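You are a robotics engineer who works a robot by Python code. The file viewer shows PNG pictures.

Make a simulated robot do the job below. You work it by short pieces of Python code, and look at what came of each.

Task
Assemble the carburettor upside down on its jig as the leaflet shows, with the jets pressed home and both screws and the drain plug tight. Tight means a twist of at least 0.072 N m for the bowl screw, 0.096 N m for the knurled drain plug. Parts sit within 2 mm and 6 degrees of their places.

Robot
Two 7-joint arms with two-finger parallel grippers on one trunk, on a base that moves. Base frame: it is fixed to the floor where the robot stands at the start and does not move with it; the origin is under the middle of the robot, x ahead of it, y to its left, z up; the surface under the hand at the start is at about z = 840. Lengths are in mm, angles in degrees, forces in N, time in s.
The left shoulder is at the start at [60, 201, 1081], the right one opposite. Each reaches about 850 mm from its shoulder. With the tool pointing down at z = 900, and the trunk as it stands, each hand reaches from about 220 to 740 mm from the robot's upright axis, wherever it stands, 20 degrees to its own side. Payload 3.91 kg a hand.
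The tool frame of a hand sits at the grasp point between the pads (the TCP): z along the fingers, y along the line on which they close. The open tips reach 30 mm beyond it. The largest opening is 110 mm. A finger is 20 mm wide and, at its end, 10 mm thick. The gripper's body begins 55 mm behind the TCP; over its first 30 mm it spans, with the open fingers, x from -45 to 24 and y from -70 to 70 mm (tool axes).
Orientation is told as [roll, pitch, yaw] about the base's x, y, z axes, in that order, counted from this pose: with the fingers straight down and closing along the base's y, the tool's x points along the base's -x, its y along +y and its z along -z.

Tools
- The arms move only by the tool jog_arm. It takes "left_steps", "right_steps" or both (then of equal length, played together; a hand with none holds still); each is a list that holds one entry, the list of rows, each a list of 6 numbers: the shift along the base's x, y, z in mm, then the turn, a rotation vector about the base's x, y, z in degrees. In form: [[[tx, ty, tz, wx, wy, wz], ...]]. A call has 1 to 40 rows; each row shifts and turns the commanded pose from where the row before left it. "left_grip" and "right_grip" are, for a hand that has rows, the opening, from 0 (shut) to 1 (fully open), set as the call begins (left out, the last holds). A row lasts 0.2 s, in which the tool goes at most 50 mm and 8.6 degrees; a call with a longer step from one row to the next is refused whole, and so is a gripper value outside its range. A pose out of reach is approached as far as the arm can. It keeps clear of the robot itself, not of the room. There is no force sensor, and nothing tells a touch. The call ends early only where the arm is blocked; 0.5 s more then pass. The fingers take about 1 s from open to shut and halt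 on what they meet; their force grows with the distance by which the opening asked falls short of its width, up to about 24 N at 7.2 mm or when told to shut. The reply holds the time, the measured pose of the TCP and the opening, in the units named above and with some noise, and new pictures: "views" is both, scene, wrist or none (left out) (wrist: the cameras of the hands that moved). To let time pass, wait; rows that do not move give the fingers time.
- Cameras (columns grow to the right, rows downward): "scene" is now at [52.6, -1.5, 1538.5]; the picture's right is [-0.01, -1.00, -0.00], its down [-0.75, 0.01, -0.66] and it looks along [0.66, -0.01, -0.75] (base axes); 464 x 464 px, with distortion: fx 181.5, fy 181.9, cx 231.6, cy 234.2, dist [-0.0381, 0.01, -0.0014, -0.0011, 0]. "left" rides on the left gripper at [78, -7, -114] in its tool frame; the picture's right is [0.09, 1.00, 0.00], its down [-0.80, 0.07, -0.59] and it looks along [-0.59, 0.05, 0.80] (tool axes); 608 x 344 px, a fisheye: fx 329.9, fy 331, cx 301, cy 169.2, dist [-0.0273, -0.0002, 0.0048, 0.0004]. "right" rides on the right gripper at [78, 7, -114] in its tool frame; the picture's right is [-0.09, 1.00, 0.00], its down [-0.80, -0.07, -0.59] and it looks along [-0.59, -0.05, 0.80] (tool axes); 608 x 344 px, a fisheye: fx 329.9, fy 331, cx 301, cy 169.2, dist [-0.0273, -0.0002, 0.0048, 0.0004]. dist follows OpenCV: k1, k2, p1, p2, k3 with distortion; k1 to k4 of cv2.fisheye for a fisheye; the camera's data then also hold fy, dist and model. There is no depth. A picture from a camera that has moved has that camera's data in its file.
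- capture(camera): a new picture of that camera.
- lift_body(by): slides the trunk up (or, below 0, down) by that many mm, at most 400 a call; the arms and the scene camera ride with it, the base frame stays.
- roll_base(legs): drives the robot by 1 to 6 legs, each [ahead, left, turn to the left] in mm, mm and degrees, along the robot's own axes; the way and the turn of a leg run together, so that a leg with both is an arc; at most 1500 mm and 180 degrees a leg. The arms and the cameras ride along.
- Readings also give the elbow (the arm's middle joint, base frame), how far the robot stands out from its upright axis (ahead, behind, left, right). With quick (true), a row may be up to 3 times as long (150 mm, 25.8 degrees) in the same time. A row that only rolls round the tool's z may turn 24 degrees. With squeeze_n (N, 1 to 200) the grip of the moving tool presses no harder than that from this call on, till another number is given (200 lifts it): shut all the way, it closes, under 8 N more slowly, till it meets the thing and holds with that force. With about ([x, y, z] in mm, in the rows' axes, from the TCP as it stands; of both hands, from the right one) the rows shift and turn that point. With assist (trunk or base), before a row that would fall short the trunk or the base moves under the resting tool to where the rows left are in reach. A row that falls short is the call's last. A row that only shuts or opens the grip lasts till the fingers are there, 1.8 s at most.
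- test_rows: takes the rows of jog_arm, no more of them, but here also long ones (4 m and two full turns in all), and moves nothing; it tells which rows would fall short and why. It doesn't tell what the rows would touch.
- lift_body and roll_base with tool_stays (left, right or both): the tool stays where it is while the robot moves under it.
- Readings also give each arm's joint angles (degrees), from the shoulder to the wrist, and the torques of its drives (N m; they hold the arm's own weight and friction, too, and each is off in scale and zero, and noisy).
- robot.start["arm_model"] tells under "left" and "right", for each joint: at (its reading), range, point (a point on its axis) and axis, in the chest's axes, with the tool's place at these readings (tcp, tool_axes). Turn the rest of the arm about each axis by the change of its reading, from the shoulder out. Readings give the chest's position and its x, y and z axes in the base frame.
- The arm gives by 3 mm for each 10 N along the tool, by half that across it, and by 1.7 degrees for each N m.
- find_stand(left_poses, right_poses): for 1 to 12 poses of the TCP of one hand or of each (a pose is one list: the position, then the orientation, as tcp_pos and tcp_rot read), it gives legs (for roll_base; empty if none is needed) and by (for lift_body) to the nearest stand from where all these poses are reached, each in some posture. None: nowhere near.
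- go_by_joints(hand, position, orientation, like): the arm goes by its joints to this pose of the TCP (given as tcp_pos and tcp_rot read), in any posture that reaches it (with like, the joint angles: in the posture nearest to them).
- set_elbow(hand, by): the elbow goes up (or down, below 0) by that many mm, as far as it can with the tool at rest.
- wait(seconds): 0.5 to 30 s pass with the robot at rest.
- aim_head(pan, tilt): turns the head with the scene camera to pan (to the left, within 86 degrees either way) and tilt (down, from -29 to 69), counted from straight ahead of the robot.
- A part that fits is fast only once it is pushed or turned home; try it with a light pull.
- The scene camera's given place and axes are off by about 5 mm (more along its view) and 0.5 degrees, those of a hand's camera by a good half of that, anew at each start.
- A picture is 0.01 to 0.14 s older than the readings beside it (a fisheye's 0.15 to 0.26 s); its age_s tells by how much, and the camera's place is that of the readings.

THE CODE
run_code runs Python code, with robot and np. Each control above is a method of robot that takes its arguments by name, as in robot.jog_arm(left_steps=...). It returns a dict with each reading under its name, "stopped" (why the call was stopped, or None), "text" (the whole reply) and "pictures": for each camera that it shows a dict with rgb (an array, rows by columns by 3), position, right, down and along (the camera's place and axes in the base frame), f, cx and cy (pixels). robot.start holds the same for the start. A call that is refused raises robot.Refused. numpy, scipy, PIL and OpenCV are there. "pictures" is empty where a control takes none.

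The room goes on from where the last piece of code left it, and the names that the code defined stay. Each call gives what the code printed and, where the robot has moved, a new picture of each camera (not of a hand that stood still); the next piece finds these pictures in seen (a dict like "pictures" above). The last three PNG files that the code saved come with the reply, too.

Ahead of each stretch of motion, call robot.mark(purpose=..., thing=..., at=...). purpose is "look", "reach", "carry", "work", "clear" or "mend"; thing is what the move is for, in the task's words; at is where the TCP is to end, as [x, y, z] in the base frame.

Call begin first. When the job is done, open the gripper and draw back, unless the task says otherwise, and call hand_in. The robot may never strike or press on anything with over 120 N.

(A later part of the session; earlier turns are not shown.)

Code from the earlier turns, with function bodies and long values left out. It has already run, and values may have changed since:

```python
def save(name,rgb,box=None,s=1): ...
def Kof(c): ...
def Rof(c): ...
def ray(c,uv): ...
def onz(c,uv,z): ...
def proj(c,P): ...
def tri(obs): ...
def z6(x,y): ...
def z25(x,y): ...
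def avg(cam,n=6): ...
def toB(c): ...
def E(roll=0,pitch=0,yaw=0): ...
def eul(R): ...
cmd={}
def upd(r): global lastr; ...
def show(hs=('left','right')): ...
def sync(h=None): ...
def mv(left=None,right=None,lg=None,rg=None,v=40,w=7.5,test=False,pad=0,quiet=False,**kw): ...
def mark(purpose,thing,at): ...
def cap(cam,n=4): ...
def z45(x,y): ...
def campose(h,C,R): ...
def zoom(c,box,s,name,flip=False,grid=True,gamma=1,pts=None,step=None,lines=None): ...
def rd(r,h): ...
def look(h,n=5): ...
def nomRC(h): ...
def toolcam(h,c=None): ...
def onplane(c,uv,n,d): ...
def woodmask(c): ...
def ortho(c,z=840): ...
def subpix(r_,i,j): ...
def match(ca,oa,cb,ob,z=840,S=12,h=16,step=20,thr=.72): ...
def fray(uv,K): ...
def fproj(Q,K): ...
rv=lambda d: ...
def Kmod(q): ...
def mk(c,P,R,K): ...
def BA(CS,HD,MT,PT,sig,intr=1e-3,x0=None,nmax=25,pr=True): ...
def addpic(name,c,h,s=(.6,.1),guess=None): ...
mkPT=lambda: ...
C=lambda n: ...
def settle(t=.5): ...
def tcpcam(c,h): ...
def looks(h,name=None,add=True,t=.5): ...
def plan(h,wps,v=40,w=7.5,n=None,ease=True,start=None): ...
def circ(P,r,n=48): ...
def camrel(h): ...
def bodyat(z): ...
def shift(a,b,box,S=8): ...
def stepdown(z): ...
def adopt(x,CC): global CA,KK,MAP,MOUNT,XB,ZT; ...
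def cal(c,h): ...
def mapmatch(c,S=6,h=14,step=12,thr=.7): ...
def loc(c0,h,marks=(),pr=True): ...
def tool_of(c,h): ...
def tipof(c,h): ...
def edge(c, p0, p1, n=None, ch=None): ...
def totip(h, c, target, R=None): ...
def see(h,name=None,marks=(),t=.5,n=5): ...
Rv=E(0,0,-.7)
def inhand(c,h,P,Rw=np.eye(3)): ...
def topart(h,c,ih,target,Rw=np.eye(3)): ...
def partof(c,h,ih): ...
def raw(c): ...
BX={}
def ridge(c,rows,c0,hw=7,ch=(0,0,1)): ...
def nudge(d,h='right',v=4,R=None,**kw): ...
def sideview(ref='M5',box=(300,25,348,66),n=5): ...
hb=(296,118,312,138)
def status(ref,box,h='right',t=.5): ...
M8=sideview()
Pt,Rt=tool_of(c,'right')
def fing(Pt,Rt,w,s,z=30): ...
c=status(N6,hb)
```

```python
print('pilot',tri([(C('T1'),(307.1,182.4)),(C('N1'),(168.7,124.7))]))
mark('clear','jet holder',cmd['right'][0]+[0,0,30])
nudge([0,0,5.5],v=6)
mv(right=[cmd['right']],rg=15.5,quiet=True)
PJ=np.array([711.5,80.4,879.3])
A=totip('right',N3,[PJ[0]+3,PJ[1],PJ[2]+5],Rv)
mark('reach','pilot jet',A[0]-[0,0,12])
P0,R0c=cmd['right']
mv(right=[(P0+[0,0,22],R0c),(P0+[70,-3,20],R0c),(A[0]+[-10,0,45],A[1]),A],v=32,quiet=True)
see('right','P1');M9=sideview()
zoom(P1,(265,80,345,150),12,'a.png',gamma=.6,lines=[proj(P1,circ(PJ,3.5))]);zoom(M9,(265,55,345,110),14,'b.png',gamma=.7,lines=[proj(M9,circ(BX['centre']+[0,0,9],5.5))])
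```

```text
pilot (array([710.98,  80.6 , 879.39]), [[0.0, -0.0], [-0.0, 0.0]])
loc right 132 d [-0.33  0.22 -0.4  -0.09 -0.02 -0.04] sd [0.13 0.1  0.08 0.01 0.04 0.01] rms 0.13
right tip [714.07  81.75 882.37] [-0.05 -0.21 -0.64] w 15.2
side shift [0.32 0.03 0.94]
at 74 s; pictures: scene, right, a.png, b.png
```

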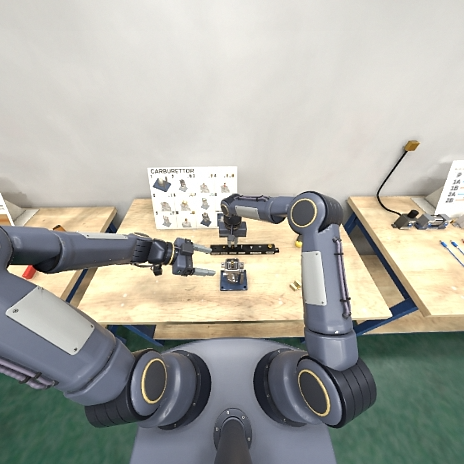

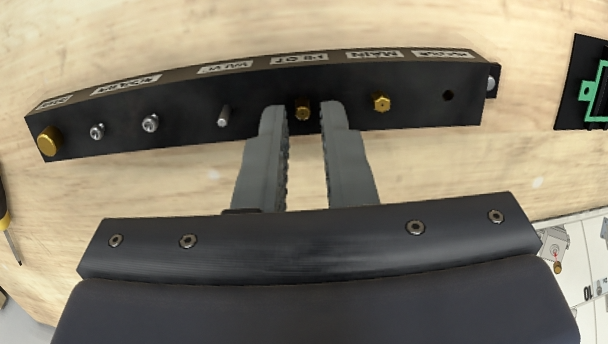

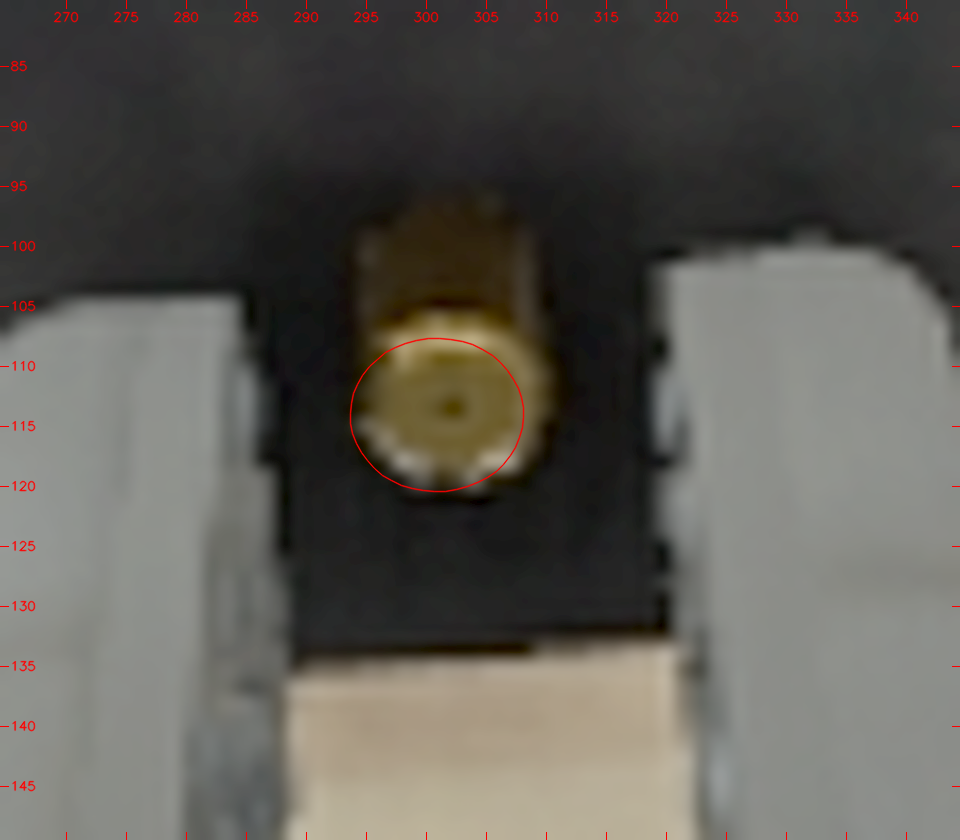

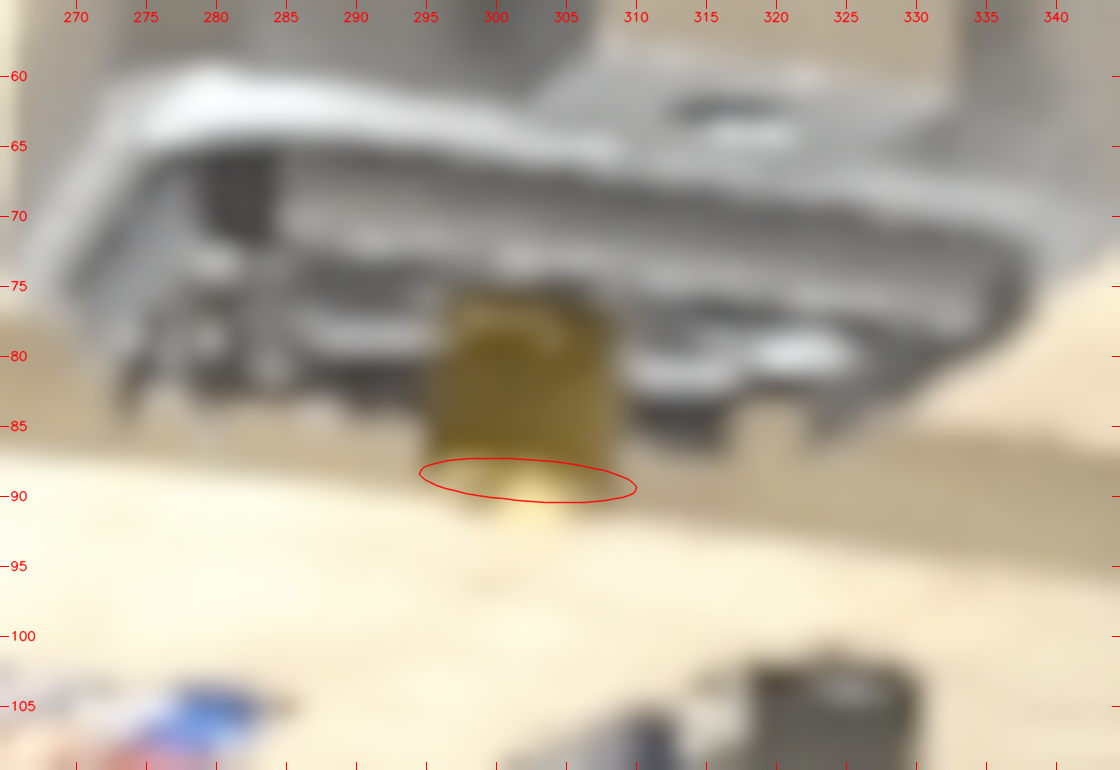

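```python
print(tri([(C('T1'),(307.1,182.4)),(C('N1'),(168.7,124.7)),(P1,(302.2,113.4))]))
PJ=onz(P1,(302.2,113.4),879.4);print(PJ)
A=totip('right',P1,[PJ[0]+3,PJ[1],872.6],Rv)
mv(right=[A],v=6,quiet=True)
see('right','P2')
e=np.array([PJ[0]+3,PJ[1],872.6])-tipof(P2,'right');print(e)
```

```text
(array([710.83,  80.82, 879.72]), [[0.2, 0.1], [0.1, 0.0], [-0.5, -0.2]])
[711.11  81.06 879.4 ]
loc right 105 d [ 0.88  0.58 -0.33 -0.07 -0.02 -0.  ] sd [0.13 0.11 0.08 0.02 0.04 0.01] rms 0.14
right tip [713.99  80.92 873.39] [-0.05 -0.25 -0.64] w 15.2
[ 0.12  0.14 -0.79]
at 76 s; pictures: scene, right
```

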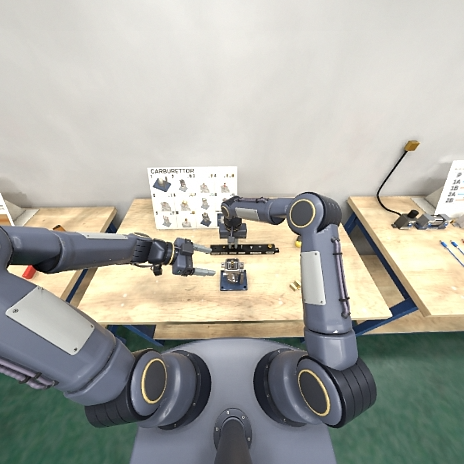

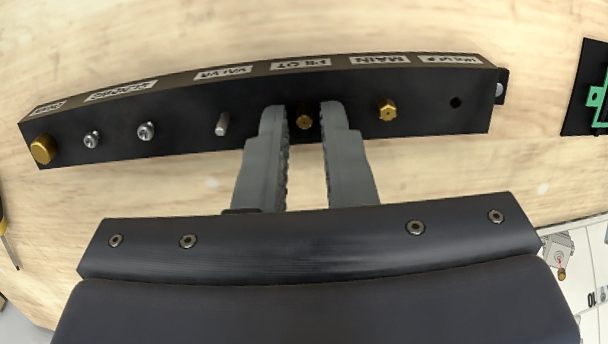

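```python
nudge([0,0,-.5],rg=0,pad=2)
see('right','P3');zoom(P3,(265,85,345,155),12,'a.png',gamma=.6,lines=[proj(P3,circ(PJ,3.5))])
```

```text
loc right 109 d [ 0.83  0.57 -0.23 -0.06 -0.01  0.  ] sd [0.13 0.11 0.08 0.02 0.04 0.01] rms 0.15
right tip [713.88  80.9  873.72] [-0.1  -0.19 -0.63] w 6.0
at 77 s; pictures: scene, right, a.png
```

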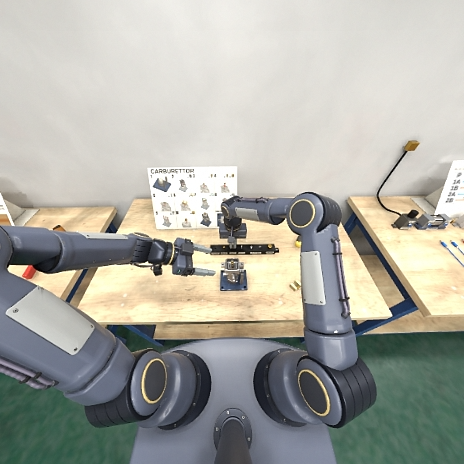

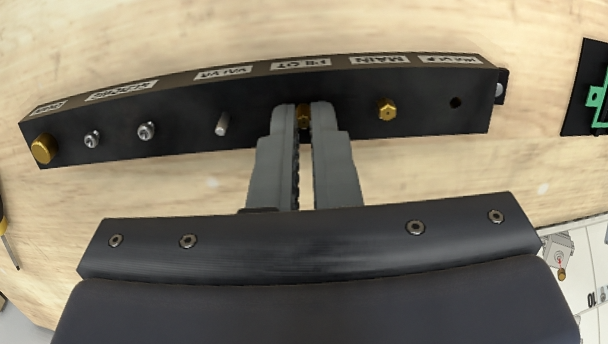

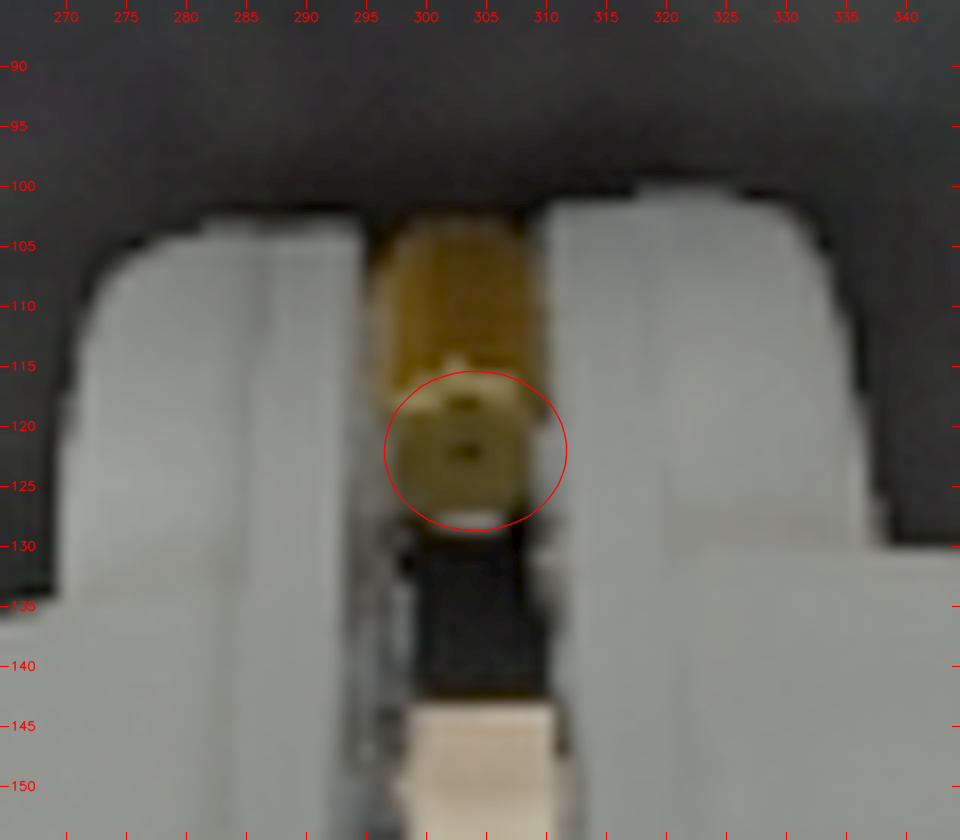

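```python
IH=inhand(P3,'right',onz(P3,(303.3,122.1),879.4));print(IH[0])
P0,R0c=cmd['right']
A=topart('right',P3,IH,BX['pilot']+[0,0,33])
mark('carry','pilot jet',A[0]-[0,0,21])
mv(right=[(P0+[0,0,21],R0c)],v=7,quiet=True)
mv(right=[(P0+[-40,2,100],R0c),(A[0]+[35,0,12],A[1]),A],v=30,quiet=True)
see('right','P4');M10=sideview()
Pp,Rp=partof(P4,'right',IH);print(Pp,BX['pilot'])
zoom(P4,(280,65,325,135),14,'a.png',gamma=.7,lines=[proj(P4,circ(BX['pilot'],2.4)),proj(P4,circ(Pp,3.5))])
zoom(M10,(290,60,350,125),14,'b.png',gamma=.8,lines=[proj(M10,circ(BX['pilot'],2.4)),proj(M10,[BX['pilot'],BX['pilot']+[0,0,25]])])
```

```text
[ 2.81 -0.26 24.31]
loc right 700 d [ 0.26  0.8  -0.08  0.07 -0.13 -0.1 ] sd [0.08 0.05 0.03 0.   0.01 0.  ] rms 0.11
right tip [578.71  88.64 999.42] [ 0.02  0.05 -0.58] w 6.0
side shift [0.03 0.09 0.98]
[ 575.9    88.41 1005.11] [574.8   87.45 972.6 ]
at 81 s; pictures: scene, right, a.png, b.png
```

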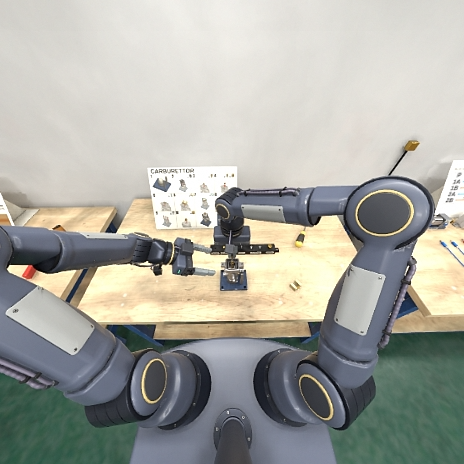

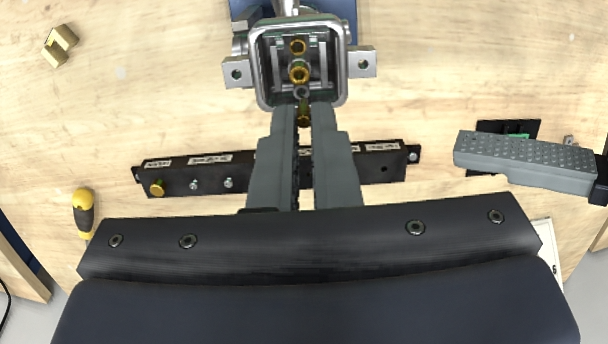

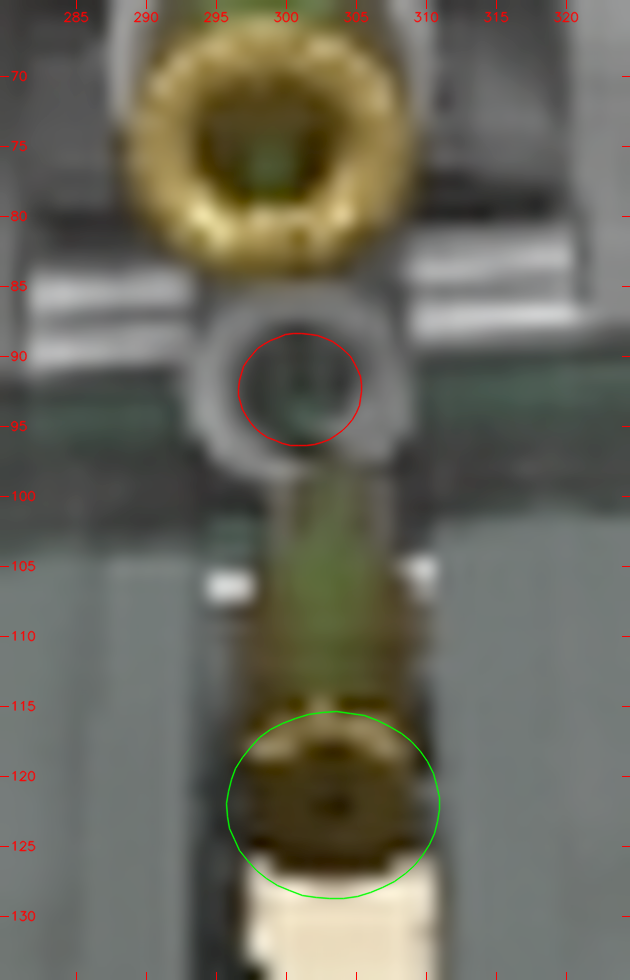

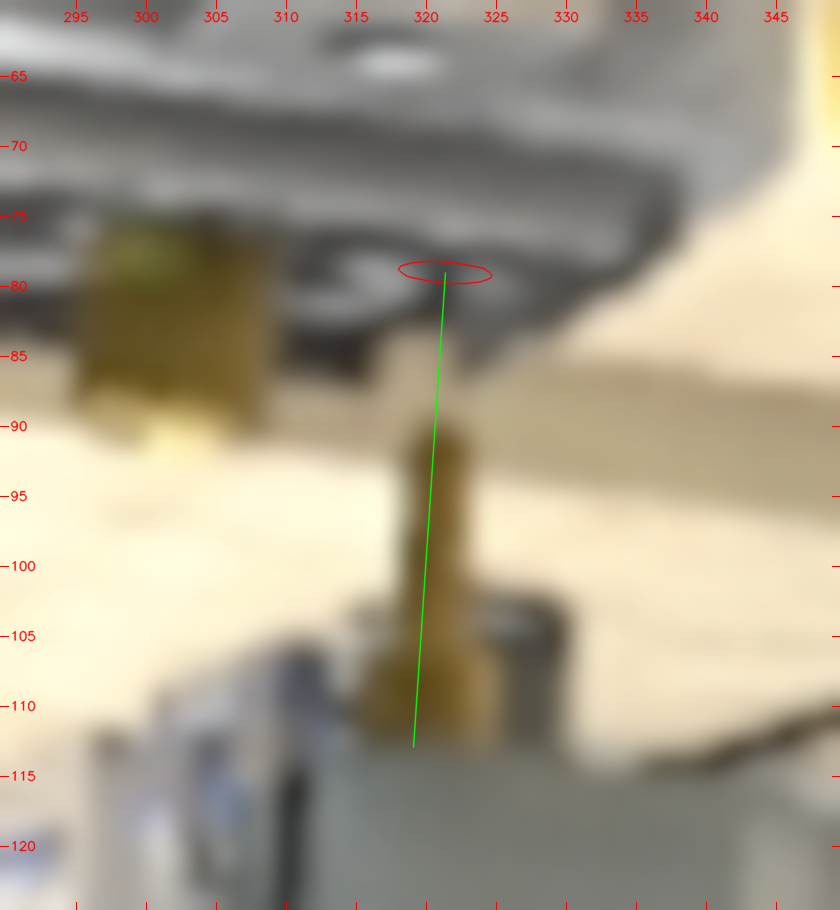

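```python
print(onplane(M10,ridge(M10,range(94,101,2),320.6,hw=6)[:,:2],(0,1,0),88.4),onplane(M10,[(321,89.7),(320,105.5)],(0,1,0),88.4))
nudge([-.4,-.9,-6.2])
see('right','P5');M11=sideview()
Pp,Rp=partof(P5,'right',IH);print(Pp,BX['pilot'])
zoom(P5,(280,65,325,135),14,'a.png',gamma=.7,lines=[proj(P5,circ(BX['pilot'],2.4)),proj(P5,circ(Pp,3.5))])
zoom(M11,(290,60,350,125),14,'b.png',gamma=.8,lines=[proj(M11,circ(BX['pilot'],2.4)),proj(M11,[BX['pilot'],BX['pilot']+[0,0,25]])])
print(onplane(M11,ridge(M11,range(88,96,2),320.6,hw=6)[:,:2],(0,1,0),Pp[1]))
```

```text
[[574.75  88.4  983.95]
 [574.86  88.4  985.41]
 [574.88  88.4  986.87]
 [574.96  88.4  988.32]] [[574.82  88.4  980.78]
 [574.86  88.4  992.33]]
loc right 681 d [ 0.52  1.82 -0.57  0.02 -0.05  0.01] sd [0.08 0.05 0.03 0.   0.01 0.  ] rms 0.11
right tip [578.51  86.78 993.08] [ 0.02  0.02 -0.58] w 6.0
side shift [0.14 0.07 0.98]
[575.69  86.55 998.77] [574.8   87.45 972.6 ]
[[574.72  86.55 979.22]
 [574.71  86.55 980.71]
 [574.73  86.55 982.19]
 [574.73  86.55 983.67]]
at 82 s; pictures: scene, right, a.png, b.png
```

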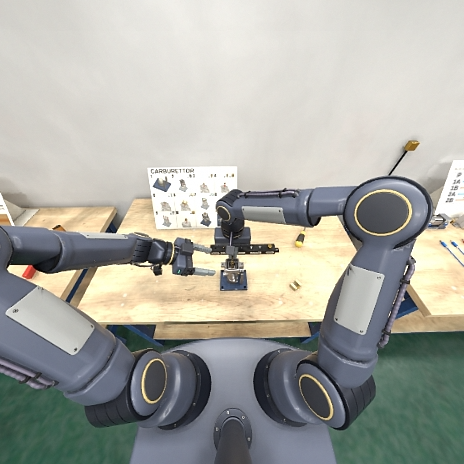

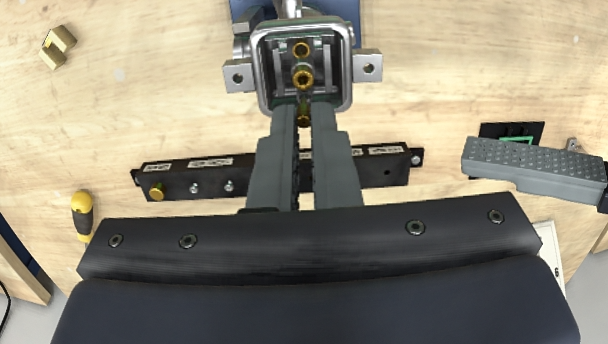

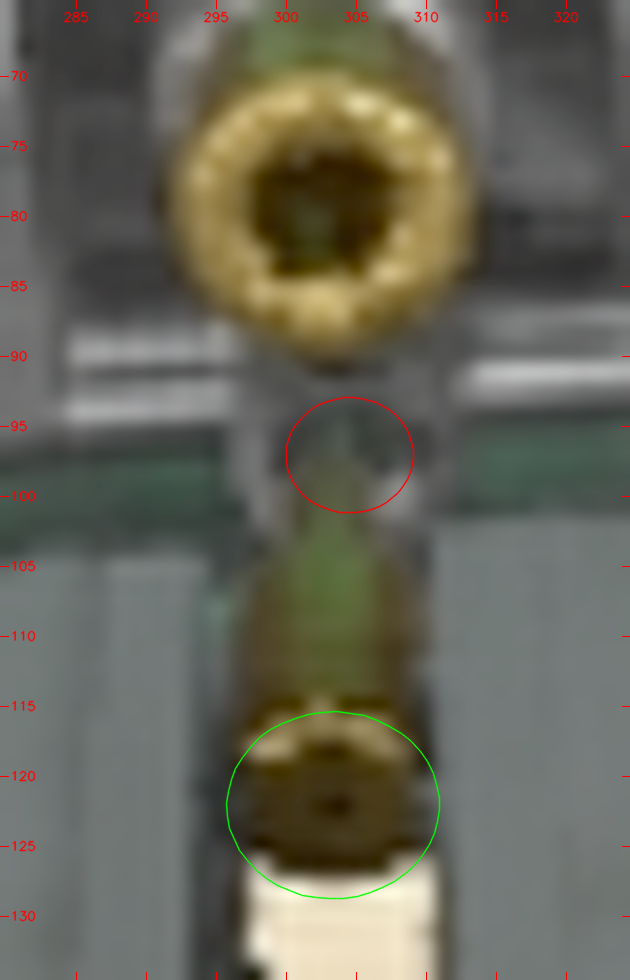

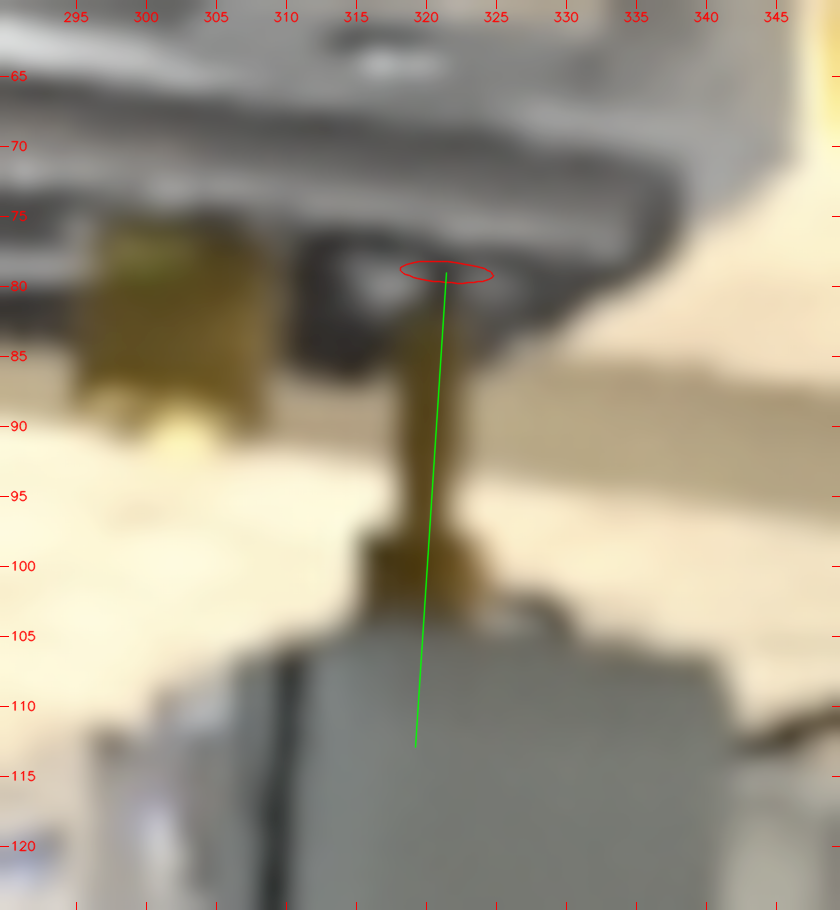

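```python
nudge([-.2,.7,-.5])
pb=(297,112,310,128)
c=status(P5,pb);print(partof(c,'right',IH)[0])
```

```text
tip [578.56  87.36 992.52] [ 0.01  0.03 -0.57] cmd-true [ 0.61 -3.2  -2.21] slip [0.05 0.15 0.99] w 6.0 tau [-5.43, -11.44, 3.54, -4.38, 0.13, 0.03, 0.01]
[575.75  87.13 998.21]
at 83 s; pictures: scene
```

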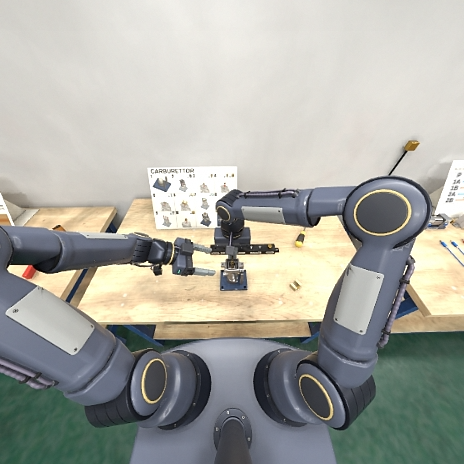

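```python
mark('work','pilot jet',cmd['right'][0]-[0,0,14])
nudge([-.2,.2,-4],v=2);c=status(P5,pb);M12=sideview()
zoom(M12,(290,60,350,125),14,'b.png',gamma=.8,lines=[proj(M12,circ(BX['pilot'],2.4)),proj(M12,[BX['pilot'],BX['pilot']+[0,0,25]])])
```

```text
tip [577.63  87.56 988.66] [ 0.   -0.   -0.57] cmd-true [ 1.36 -3.2  -2.36] slip [0.04 0.17 1.  ] w 6.0 tau [-5.58, -11.49, 3.45, -4.26, 0.27, 0.05, 0.02]
side shift [0.03 0.05 0.99]
at 84 s; pictures: scene, right, b.png
```

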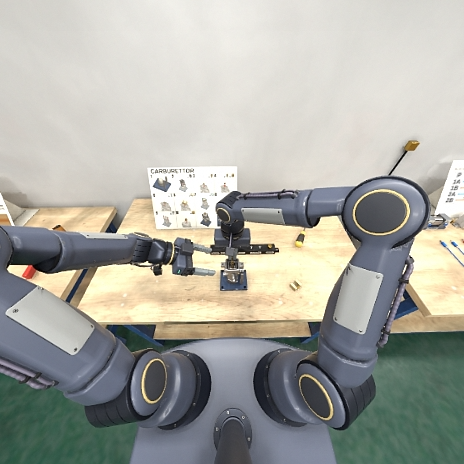

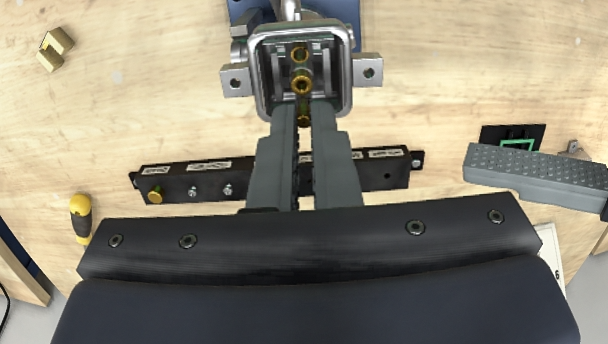

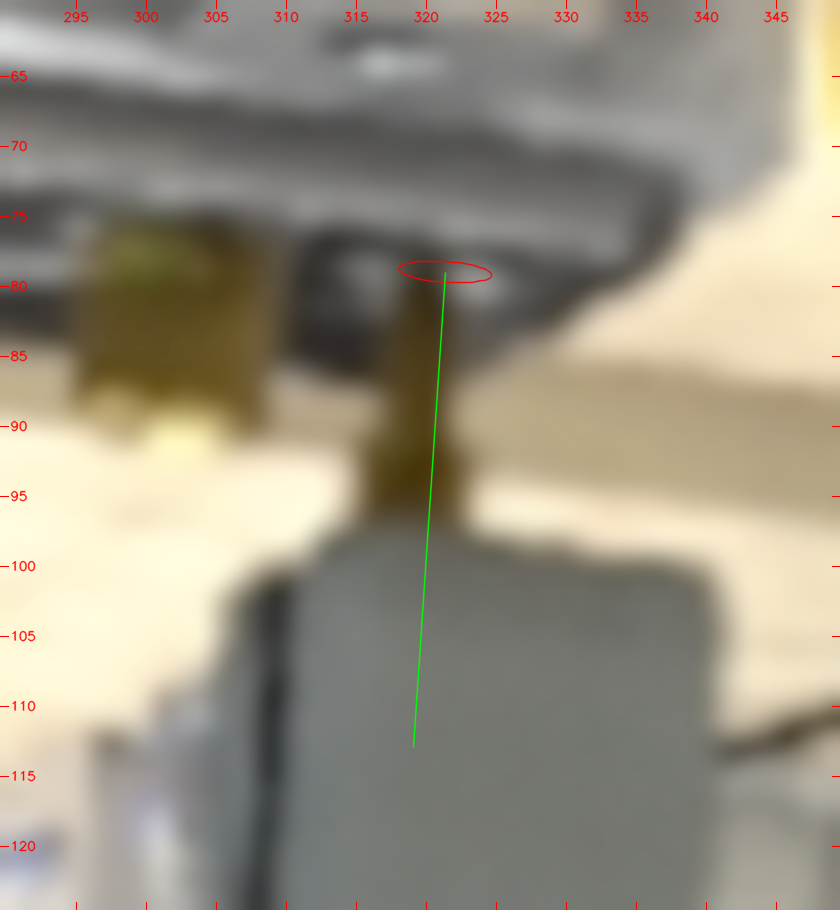

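```python
nudge([.3,0,-8],v=3);c=status(P5,pb)
nudge([0,0,-4],v=2);c=status(P5,pb)
```

```text
tip [577.77  87.79 980.02] [-0.01  0.04 -0.59] cmd-true [ 1.5  -3.43 -1.72] slip [0.16 0.38 0.88] w 6.0 tau [-5.39, -11.86, 3.61, -4.44, 0.19, 0.03, 0.0]
tip [577.98  87.63 979.67] [ 0.08 -0.07 -0.56] cmd-true [ 1.35 -3.23 -5.37] slip [0.14 0.38 0.88] w 6.0 tau [-4.43, -8.4, 2.33, -2.42, 0.03, -0.14, 0.01]
at 87 s; pictures: scene, right
```

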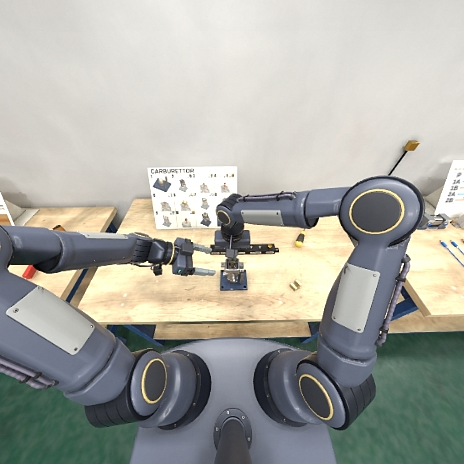

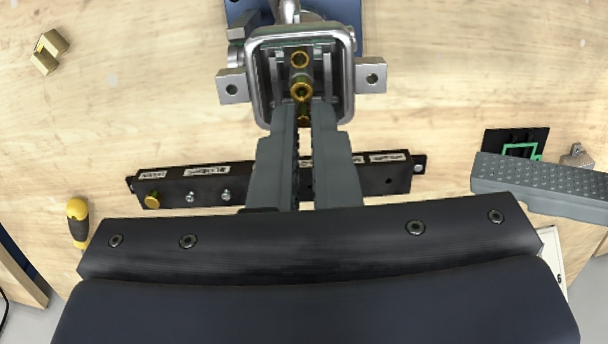

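```python
nudge([0,0,-2.8],v=2);c=status(P5,pb);M13=sideview()
zoom(M13,(290,60,350,105),16,'b.png',gamma=.7,lines=[proj(M13,circ(BX['pilot'],4.2)),proj(M13,[BX['pilot'],BX['pilot']+[0,0,25]])])
```

```text
tip [578.08  87.69 978.98] [ 0.11 -0.05 -0.55] cmd-true [ 1.24 -3.28 -7.48] slip [0.09 0.94 0.8 ] w 6.0 tau [-3.8, -6.11, 1.64, -1.63, 0.0, -0.29, 0.01]
side shift [0.76 0.17 0.98]
at 88 s; pictures: scene, b.png
```

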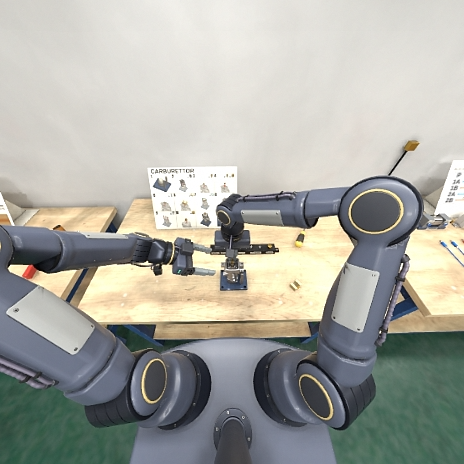

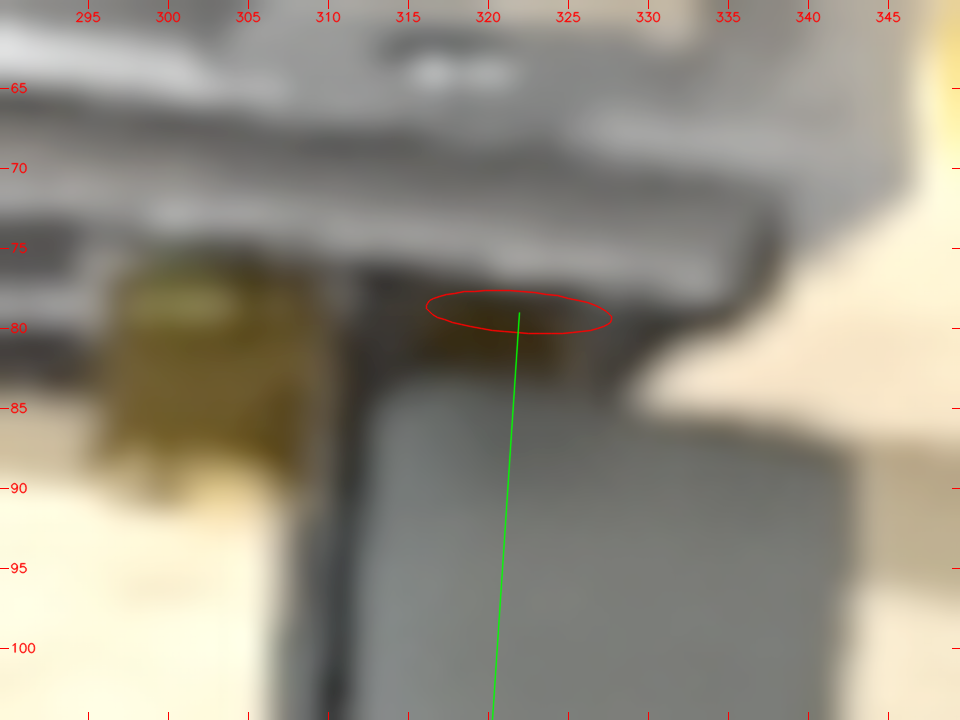

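```python
mark('clear','pilot jet',cmd['right'][0]+[0,0,30])
nudge([0,0,5],v=6)
mv(right=[cmd['right']],rg=14,quiet=True)
MJ=np.array([711.6,120.6,876.])
A=totip('right',P2,[MJ[0]-1.5,MJ[1],MJ[2]+6],Rv)
mark('reach','main jet',A[0]-[0,0,12])
P0,R0c=cmd['right']
mv(right=[(P0+[0,0,20],R0c),(P0+[60,12,16],R0c),(A[0]+[-10,-3,45],A[1]),A],v=32,rg=None,quiet=True)
see('right','Q1');M14=sideview()
zoom(Q1,(265,80,345,150),12,'a.png',gamma=.6,lines=[proj(Q1,circ(MJ,4.3))]);zoom(M14,(265,55,345,110),14,'b.png',gamma=.7,lines=[proj(M14,circ(BX['centre']+[0,0,9],5.5)),proj(M14,circ(BX['pilot']+[0,0,12],3.5))])
```

```text
loc right 114 d [-0.15  0.23 -0.19 -0.03 -0.06 -0.04] sd [0.16 0.11 0.09 0.02 0.05 0.01] rms 0.13
right tip [711.19 119.83 881.52] [-0.02  0.05 -0.65] w 14.1
side shift [ 0.27 -0.    0.94]
at 92 s; pictures: scene, right, a.png, b.png
```

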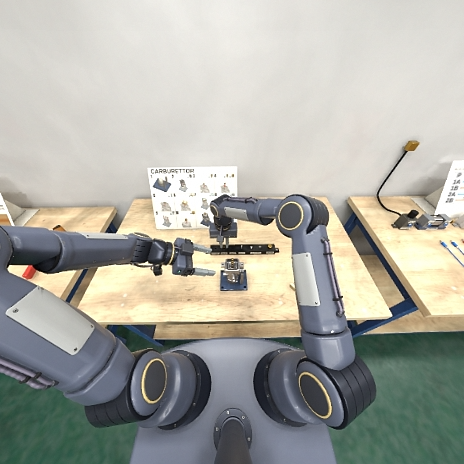

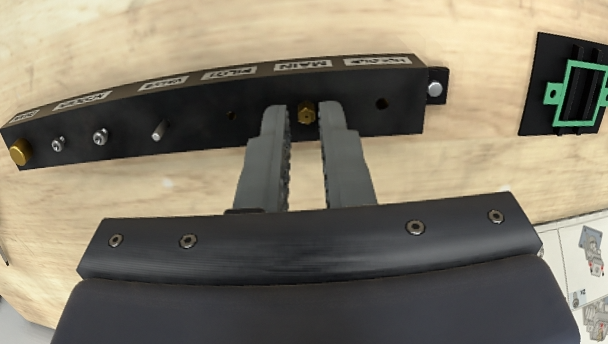

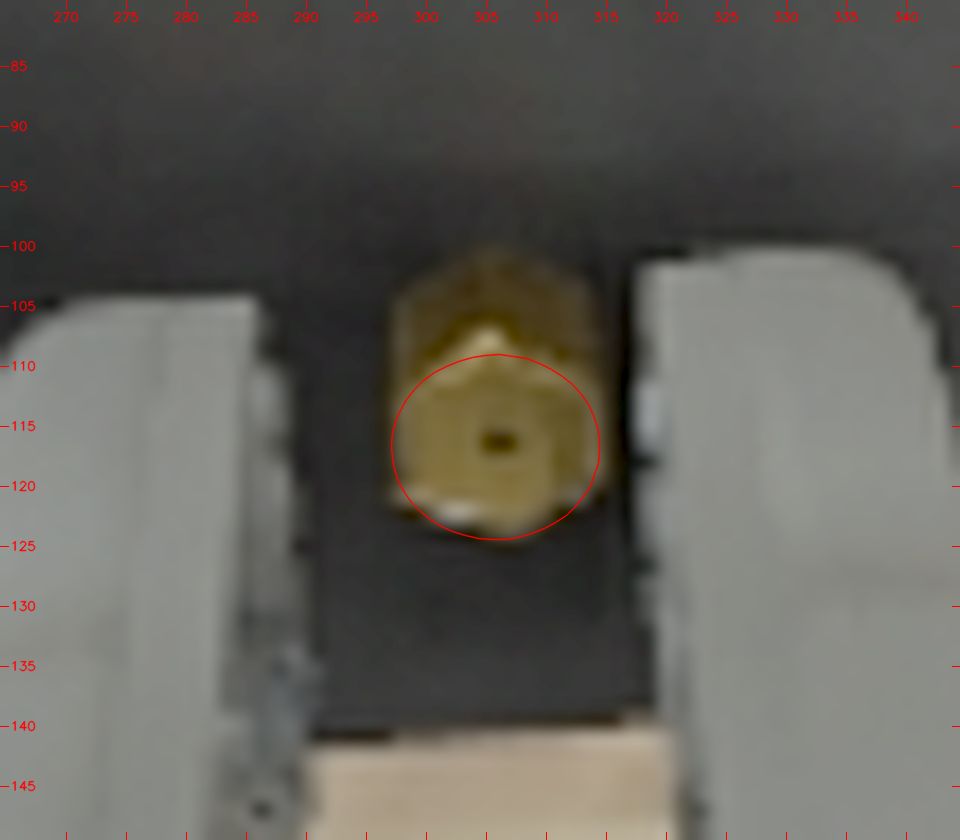

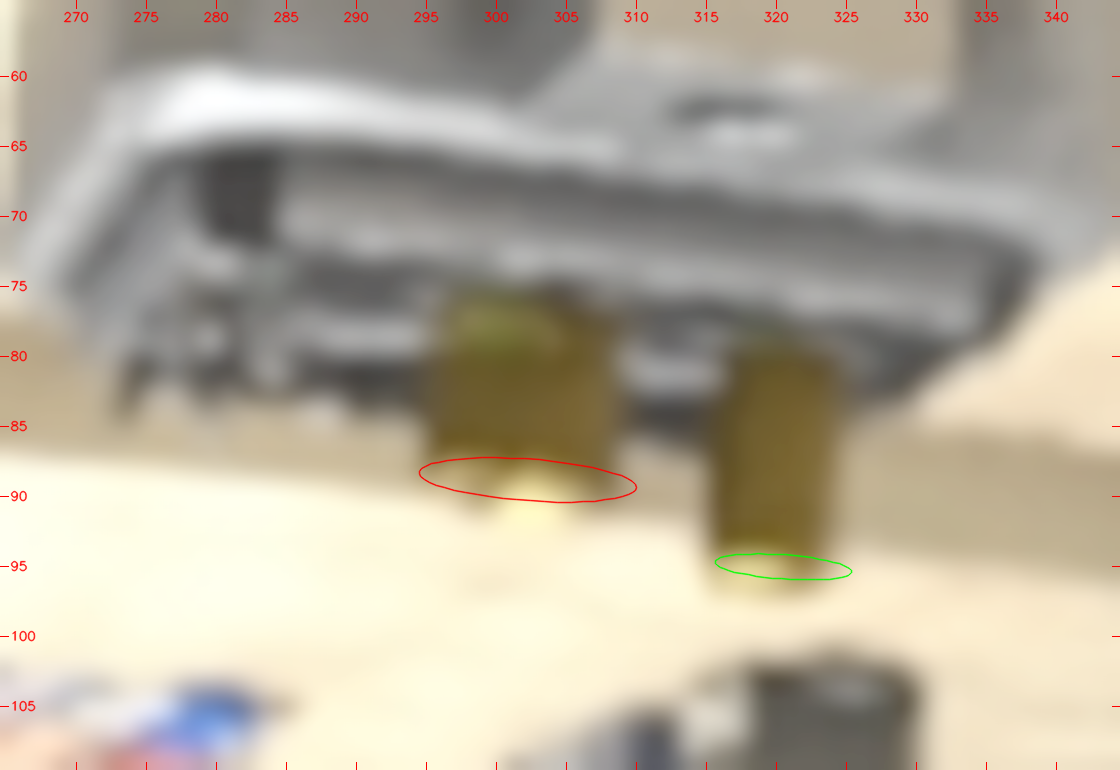

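```python
print(tri([(C('T1'),(346.5,177.5)),(C('N1'),(232.1,114.5)),(Q1,(305.9,116.3))]))
MJ=onz(Q1,(305.9,116.3),876.2);print(MJ)
T_=np.array([MJ[0]-1.5,MJ[1]+.2,869.6])
mv(right=[totip('right',Q1,T_,Rv)],v=6,quiet=True)
see('right','Q2');print(T_-tipof(Q2,'right'))
```

```text
(array([711.52, 120.65, 876.05]), [[0.1, -0.2], [-0.2, -0.1], [-0.0, 0.5]])
[711.19 120.68 876.2 ]
loc right 94 d [-0.41  0.2   0.43  0.06 -0.01 -0.11] sd [0.22 0.14 0.1  0.03 0.07 0.02] rms 0.12
right tip [709.27 120.92 869.26] [ 0.03  0.1  -0.65] w 14.1
[ 0.42 -0.04  0.34]
at 94 s; pictures: scene, right
```

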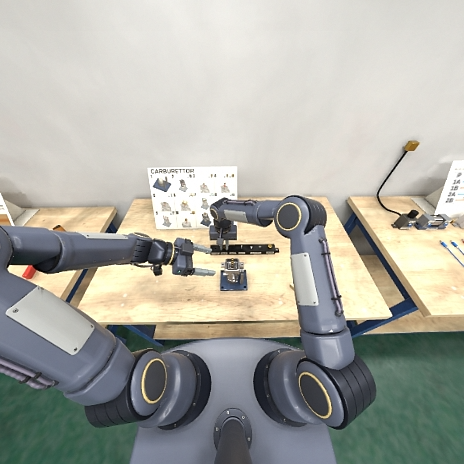

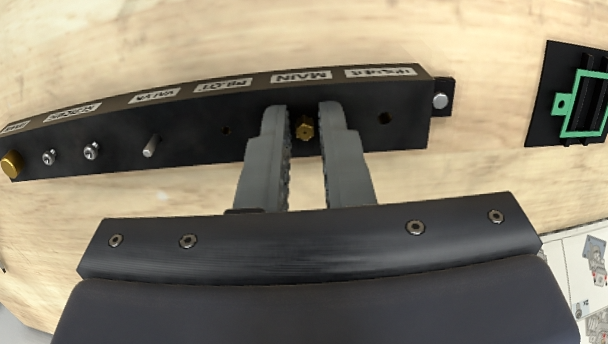

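```python
nudge([0,0,0],rg=0,pad=2)
see('right','Q3');zoom(Q3,(265,85,345,155),12,'a.png',gamma=.6,lines=[proj(Q3,circ(MJ,4.3))])
```

```text
loc right 95 d [-0.74  0.98 -0.05  0.02  0.01 -0.1 ] sd [0.22 0.14 0.1  0.03 0.07 0.02] rms 0.14
right tip [709.11 120.63 869.51] [-0.01  0.16 -1.13] w 8.5
at 95 s; pictures: scene, right, a.png
```

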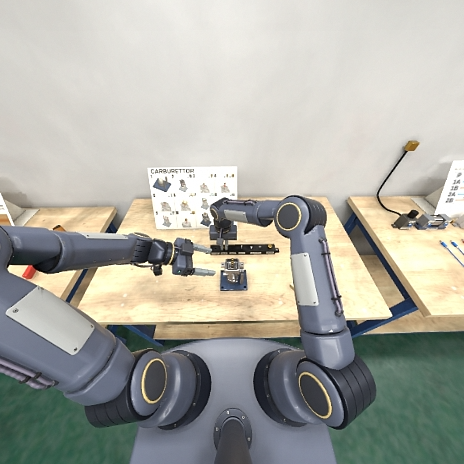

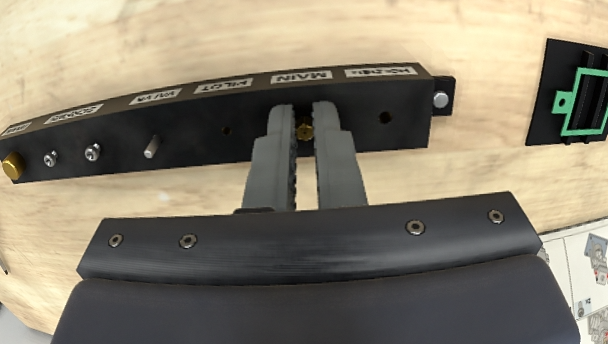

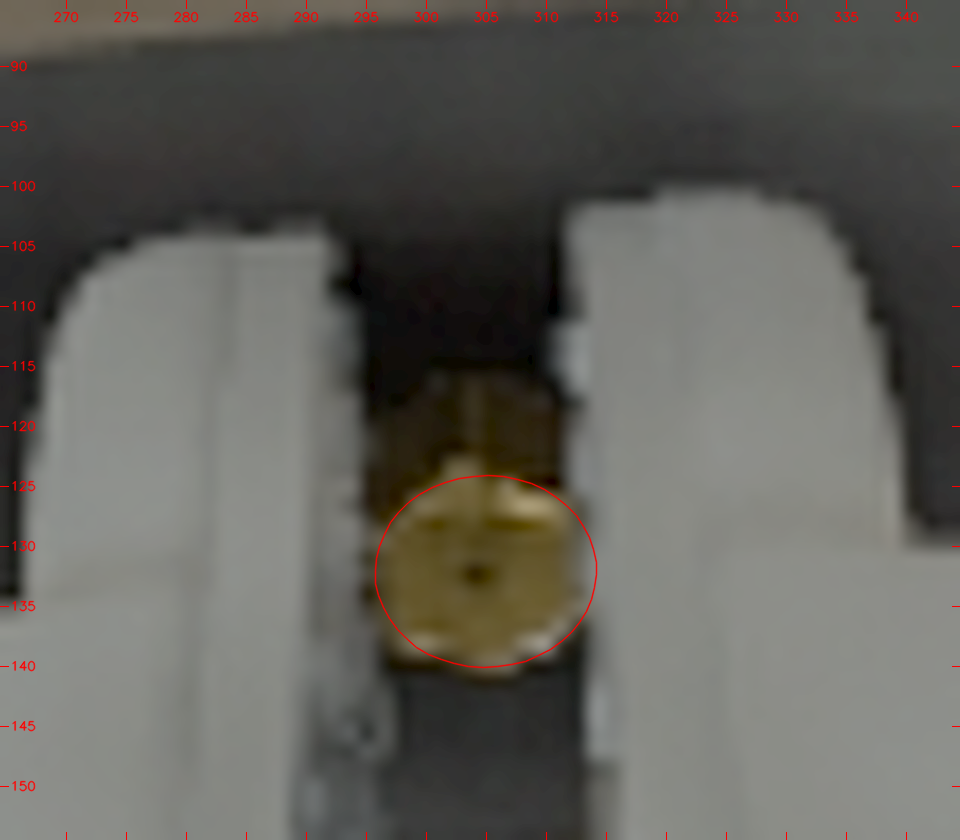

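```python
IH=inhand(Q3,'right',onz(Q3,(304.2,132.2),876.2));print(IH[0])
HT=BX['centre']+[0,0,9]
P0,R0c=cmd['right']
A=topart('right',Q3,IH,HT+[0,0,24]);A=(A[0]+[-.5,-.5,0],A[1])
mark('carry','main jet',A[0]-[0,0,15])
mv(right=[(P0+[0,0,15],R0c)],v=7,quiet=True)
mv(right=[(P0+[-40,-8,105],R0c),(A[0]+[40,8,14],A[1]),A],v=30,quiet=True)
see('right','Q4');M15=sideview()
Pp,Rp=partof(Q4,'right',IH);print(Pp,HT)
zoom(Q4,(280,75,325,145),14,'a.png',gamma=.7,lines=[proj(Q4,circ(HT,2.6)),proj(Q4,circ(Pp,4.3))])
zoom(M15,(275,65,335,130),14,'b.png',gamma=.8,lines=[proj(M15,circ(HT,2.6)),proj(M15,[HT,HT+[0,0,25]])])
```

```text
[-2.   -0.27 23.3 ]
loc right 721 d [-0.67  1.59 -0.75 -0.04  0.   -0.06] sd [0.07 0.05 0.03 0.   0.01 0.  ] rms 0.11
right tip [559.24  88.26 999.22] [ 0.03  0.14 -1.05] w 8.5
side shift [-0.05  0.02  1.  ]
[ 561.25   87.95 1005.92] [561.04  87.66 981.7 ]
at 99 s; pictures: scene, right, a.png, b.png
```

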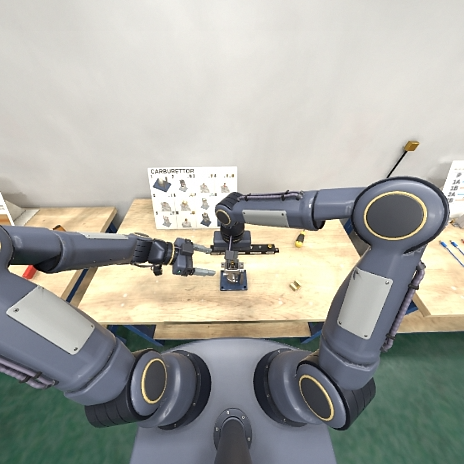

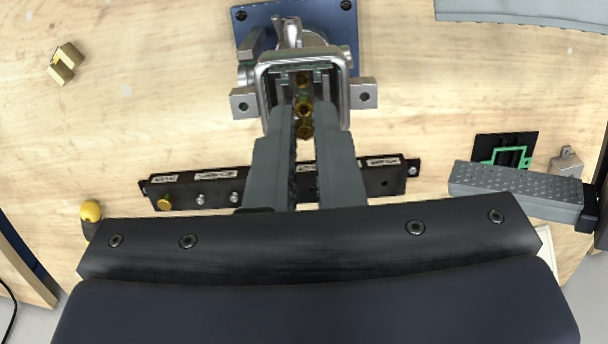

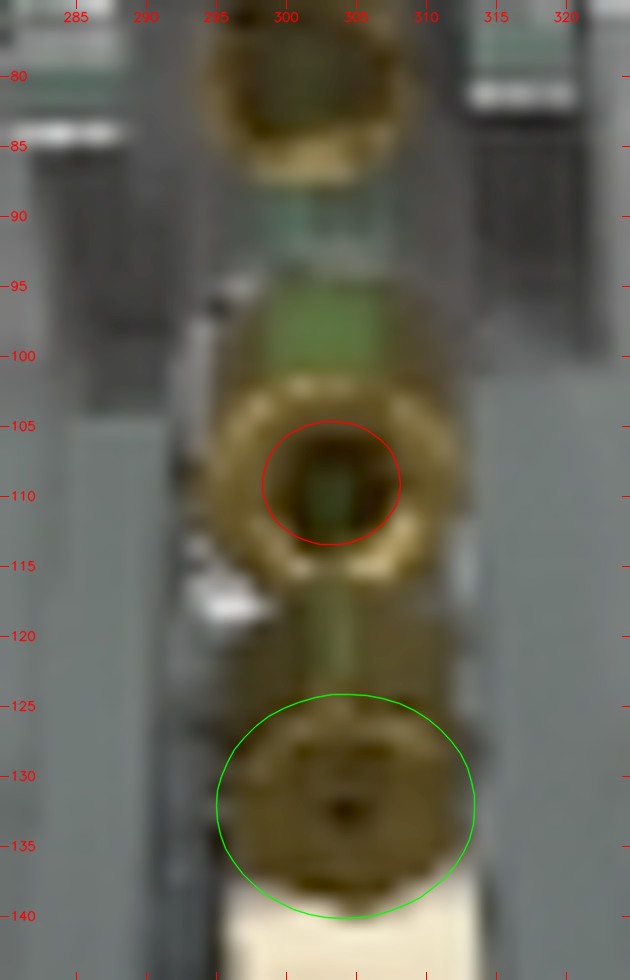

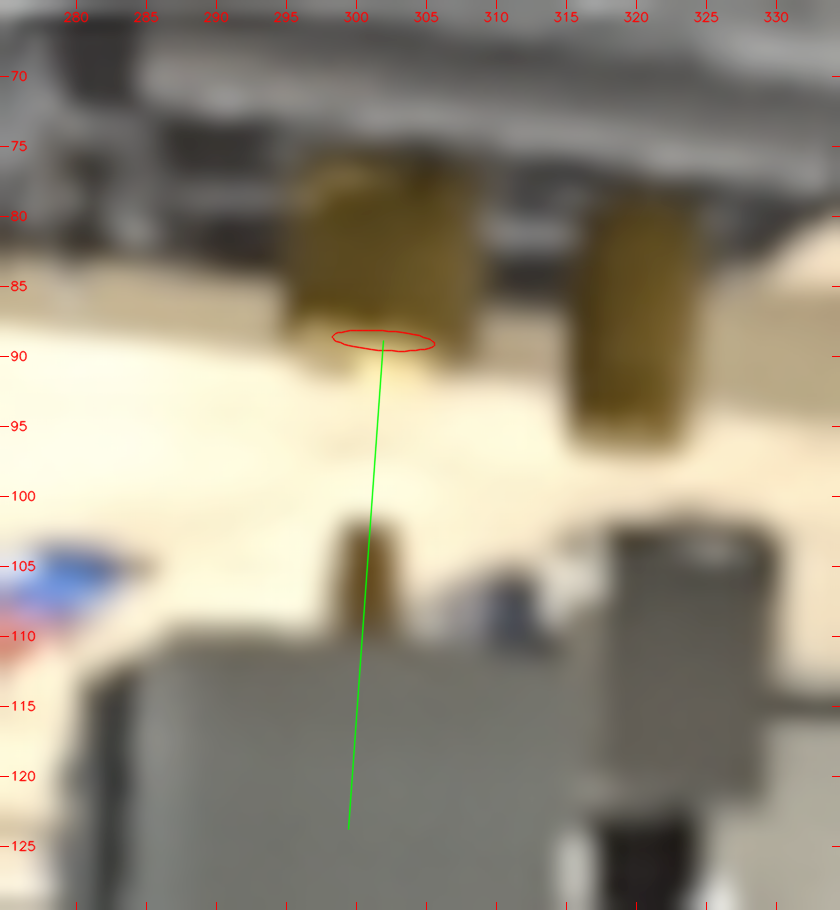

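```python
mb=(296,122,312,138)
nudge([0,-.2,-7.8]);c=status(Q4,mb);M16=sideview();print(partof(c,'right',IH)[0])
zoom(M16,(275,65,335,115),14,'b.png',gamma=.8,lines=[proj(M16,circ(HT,2.6)),proj(M16,[HT,HT+[0,0,25]])])
```

```text
tip [559.43  87.81 991.  ] [ 0.01  0.15 -1.06] cmd-true [ 0.63 -2.87 -1.3 ] slip [0.08 0.04 0.85] w 8.5 tau [-5.33, -11.08, 3.44, -4.34, 0.15, 0.01, 0.03]
side shift [-0.03 -0.04  1.  ]
[561.45  87.5  997.69]
at 101 s; pictures: scene, right, b.png
```

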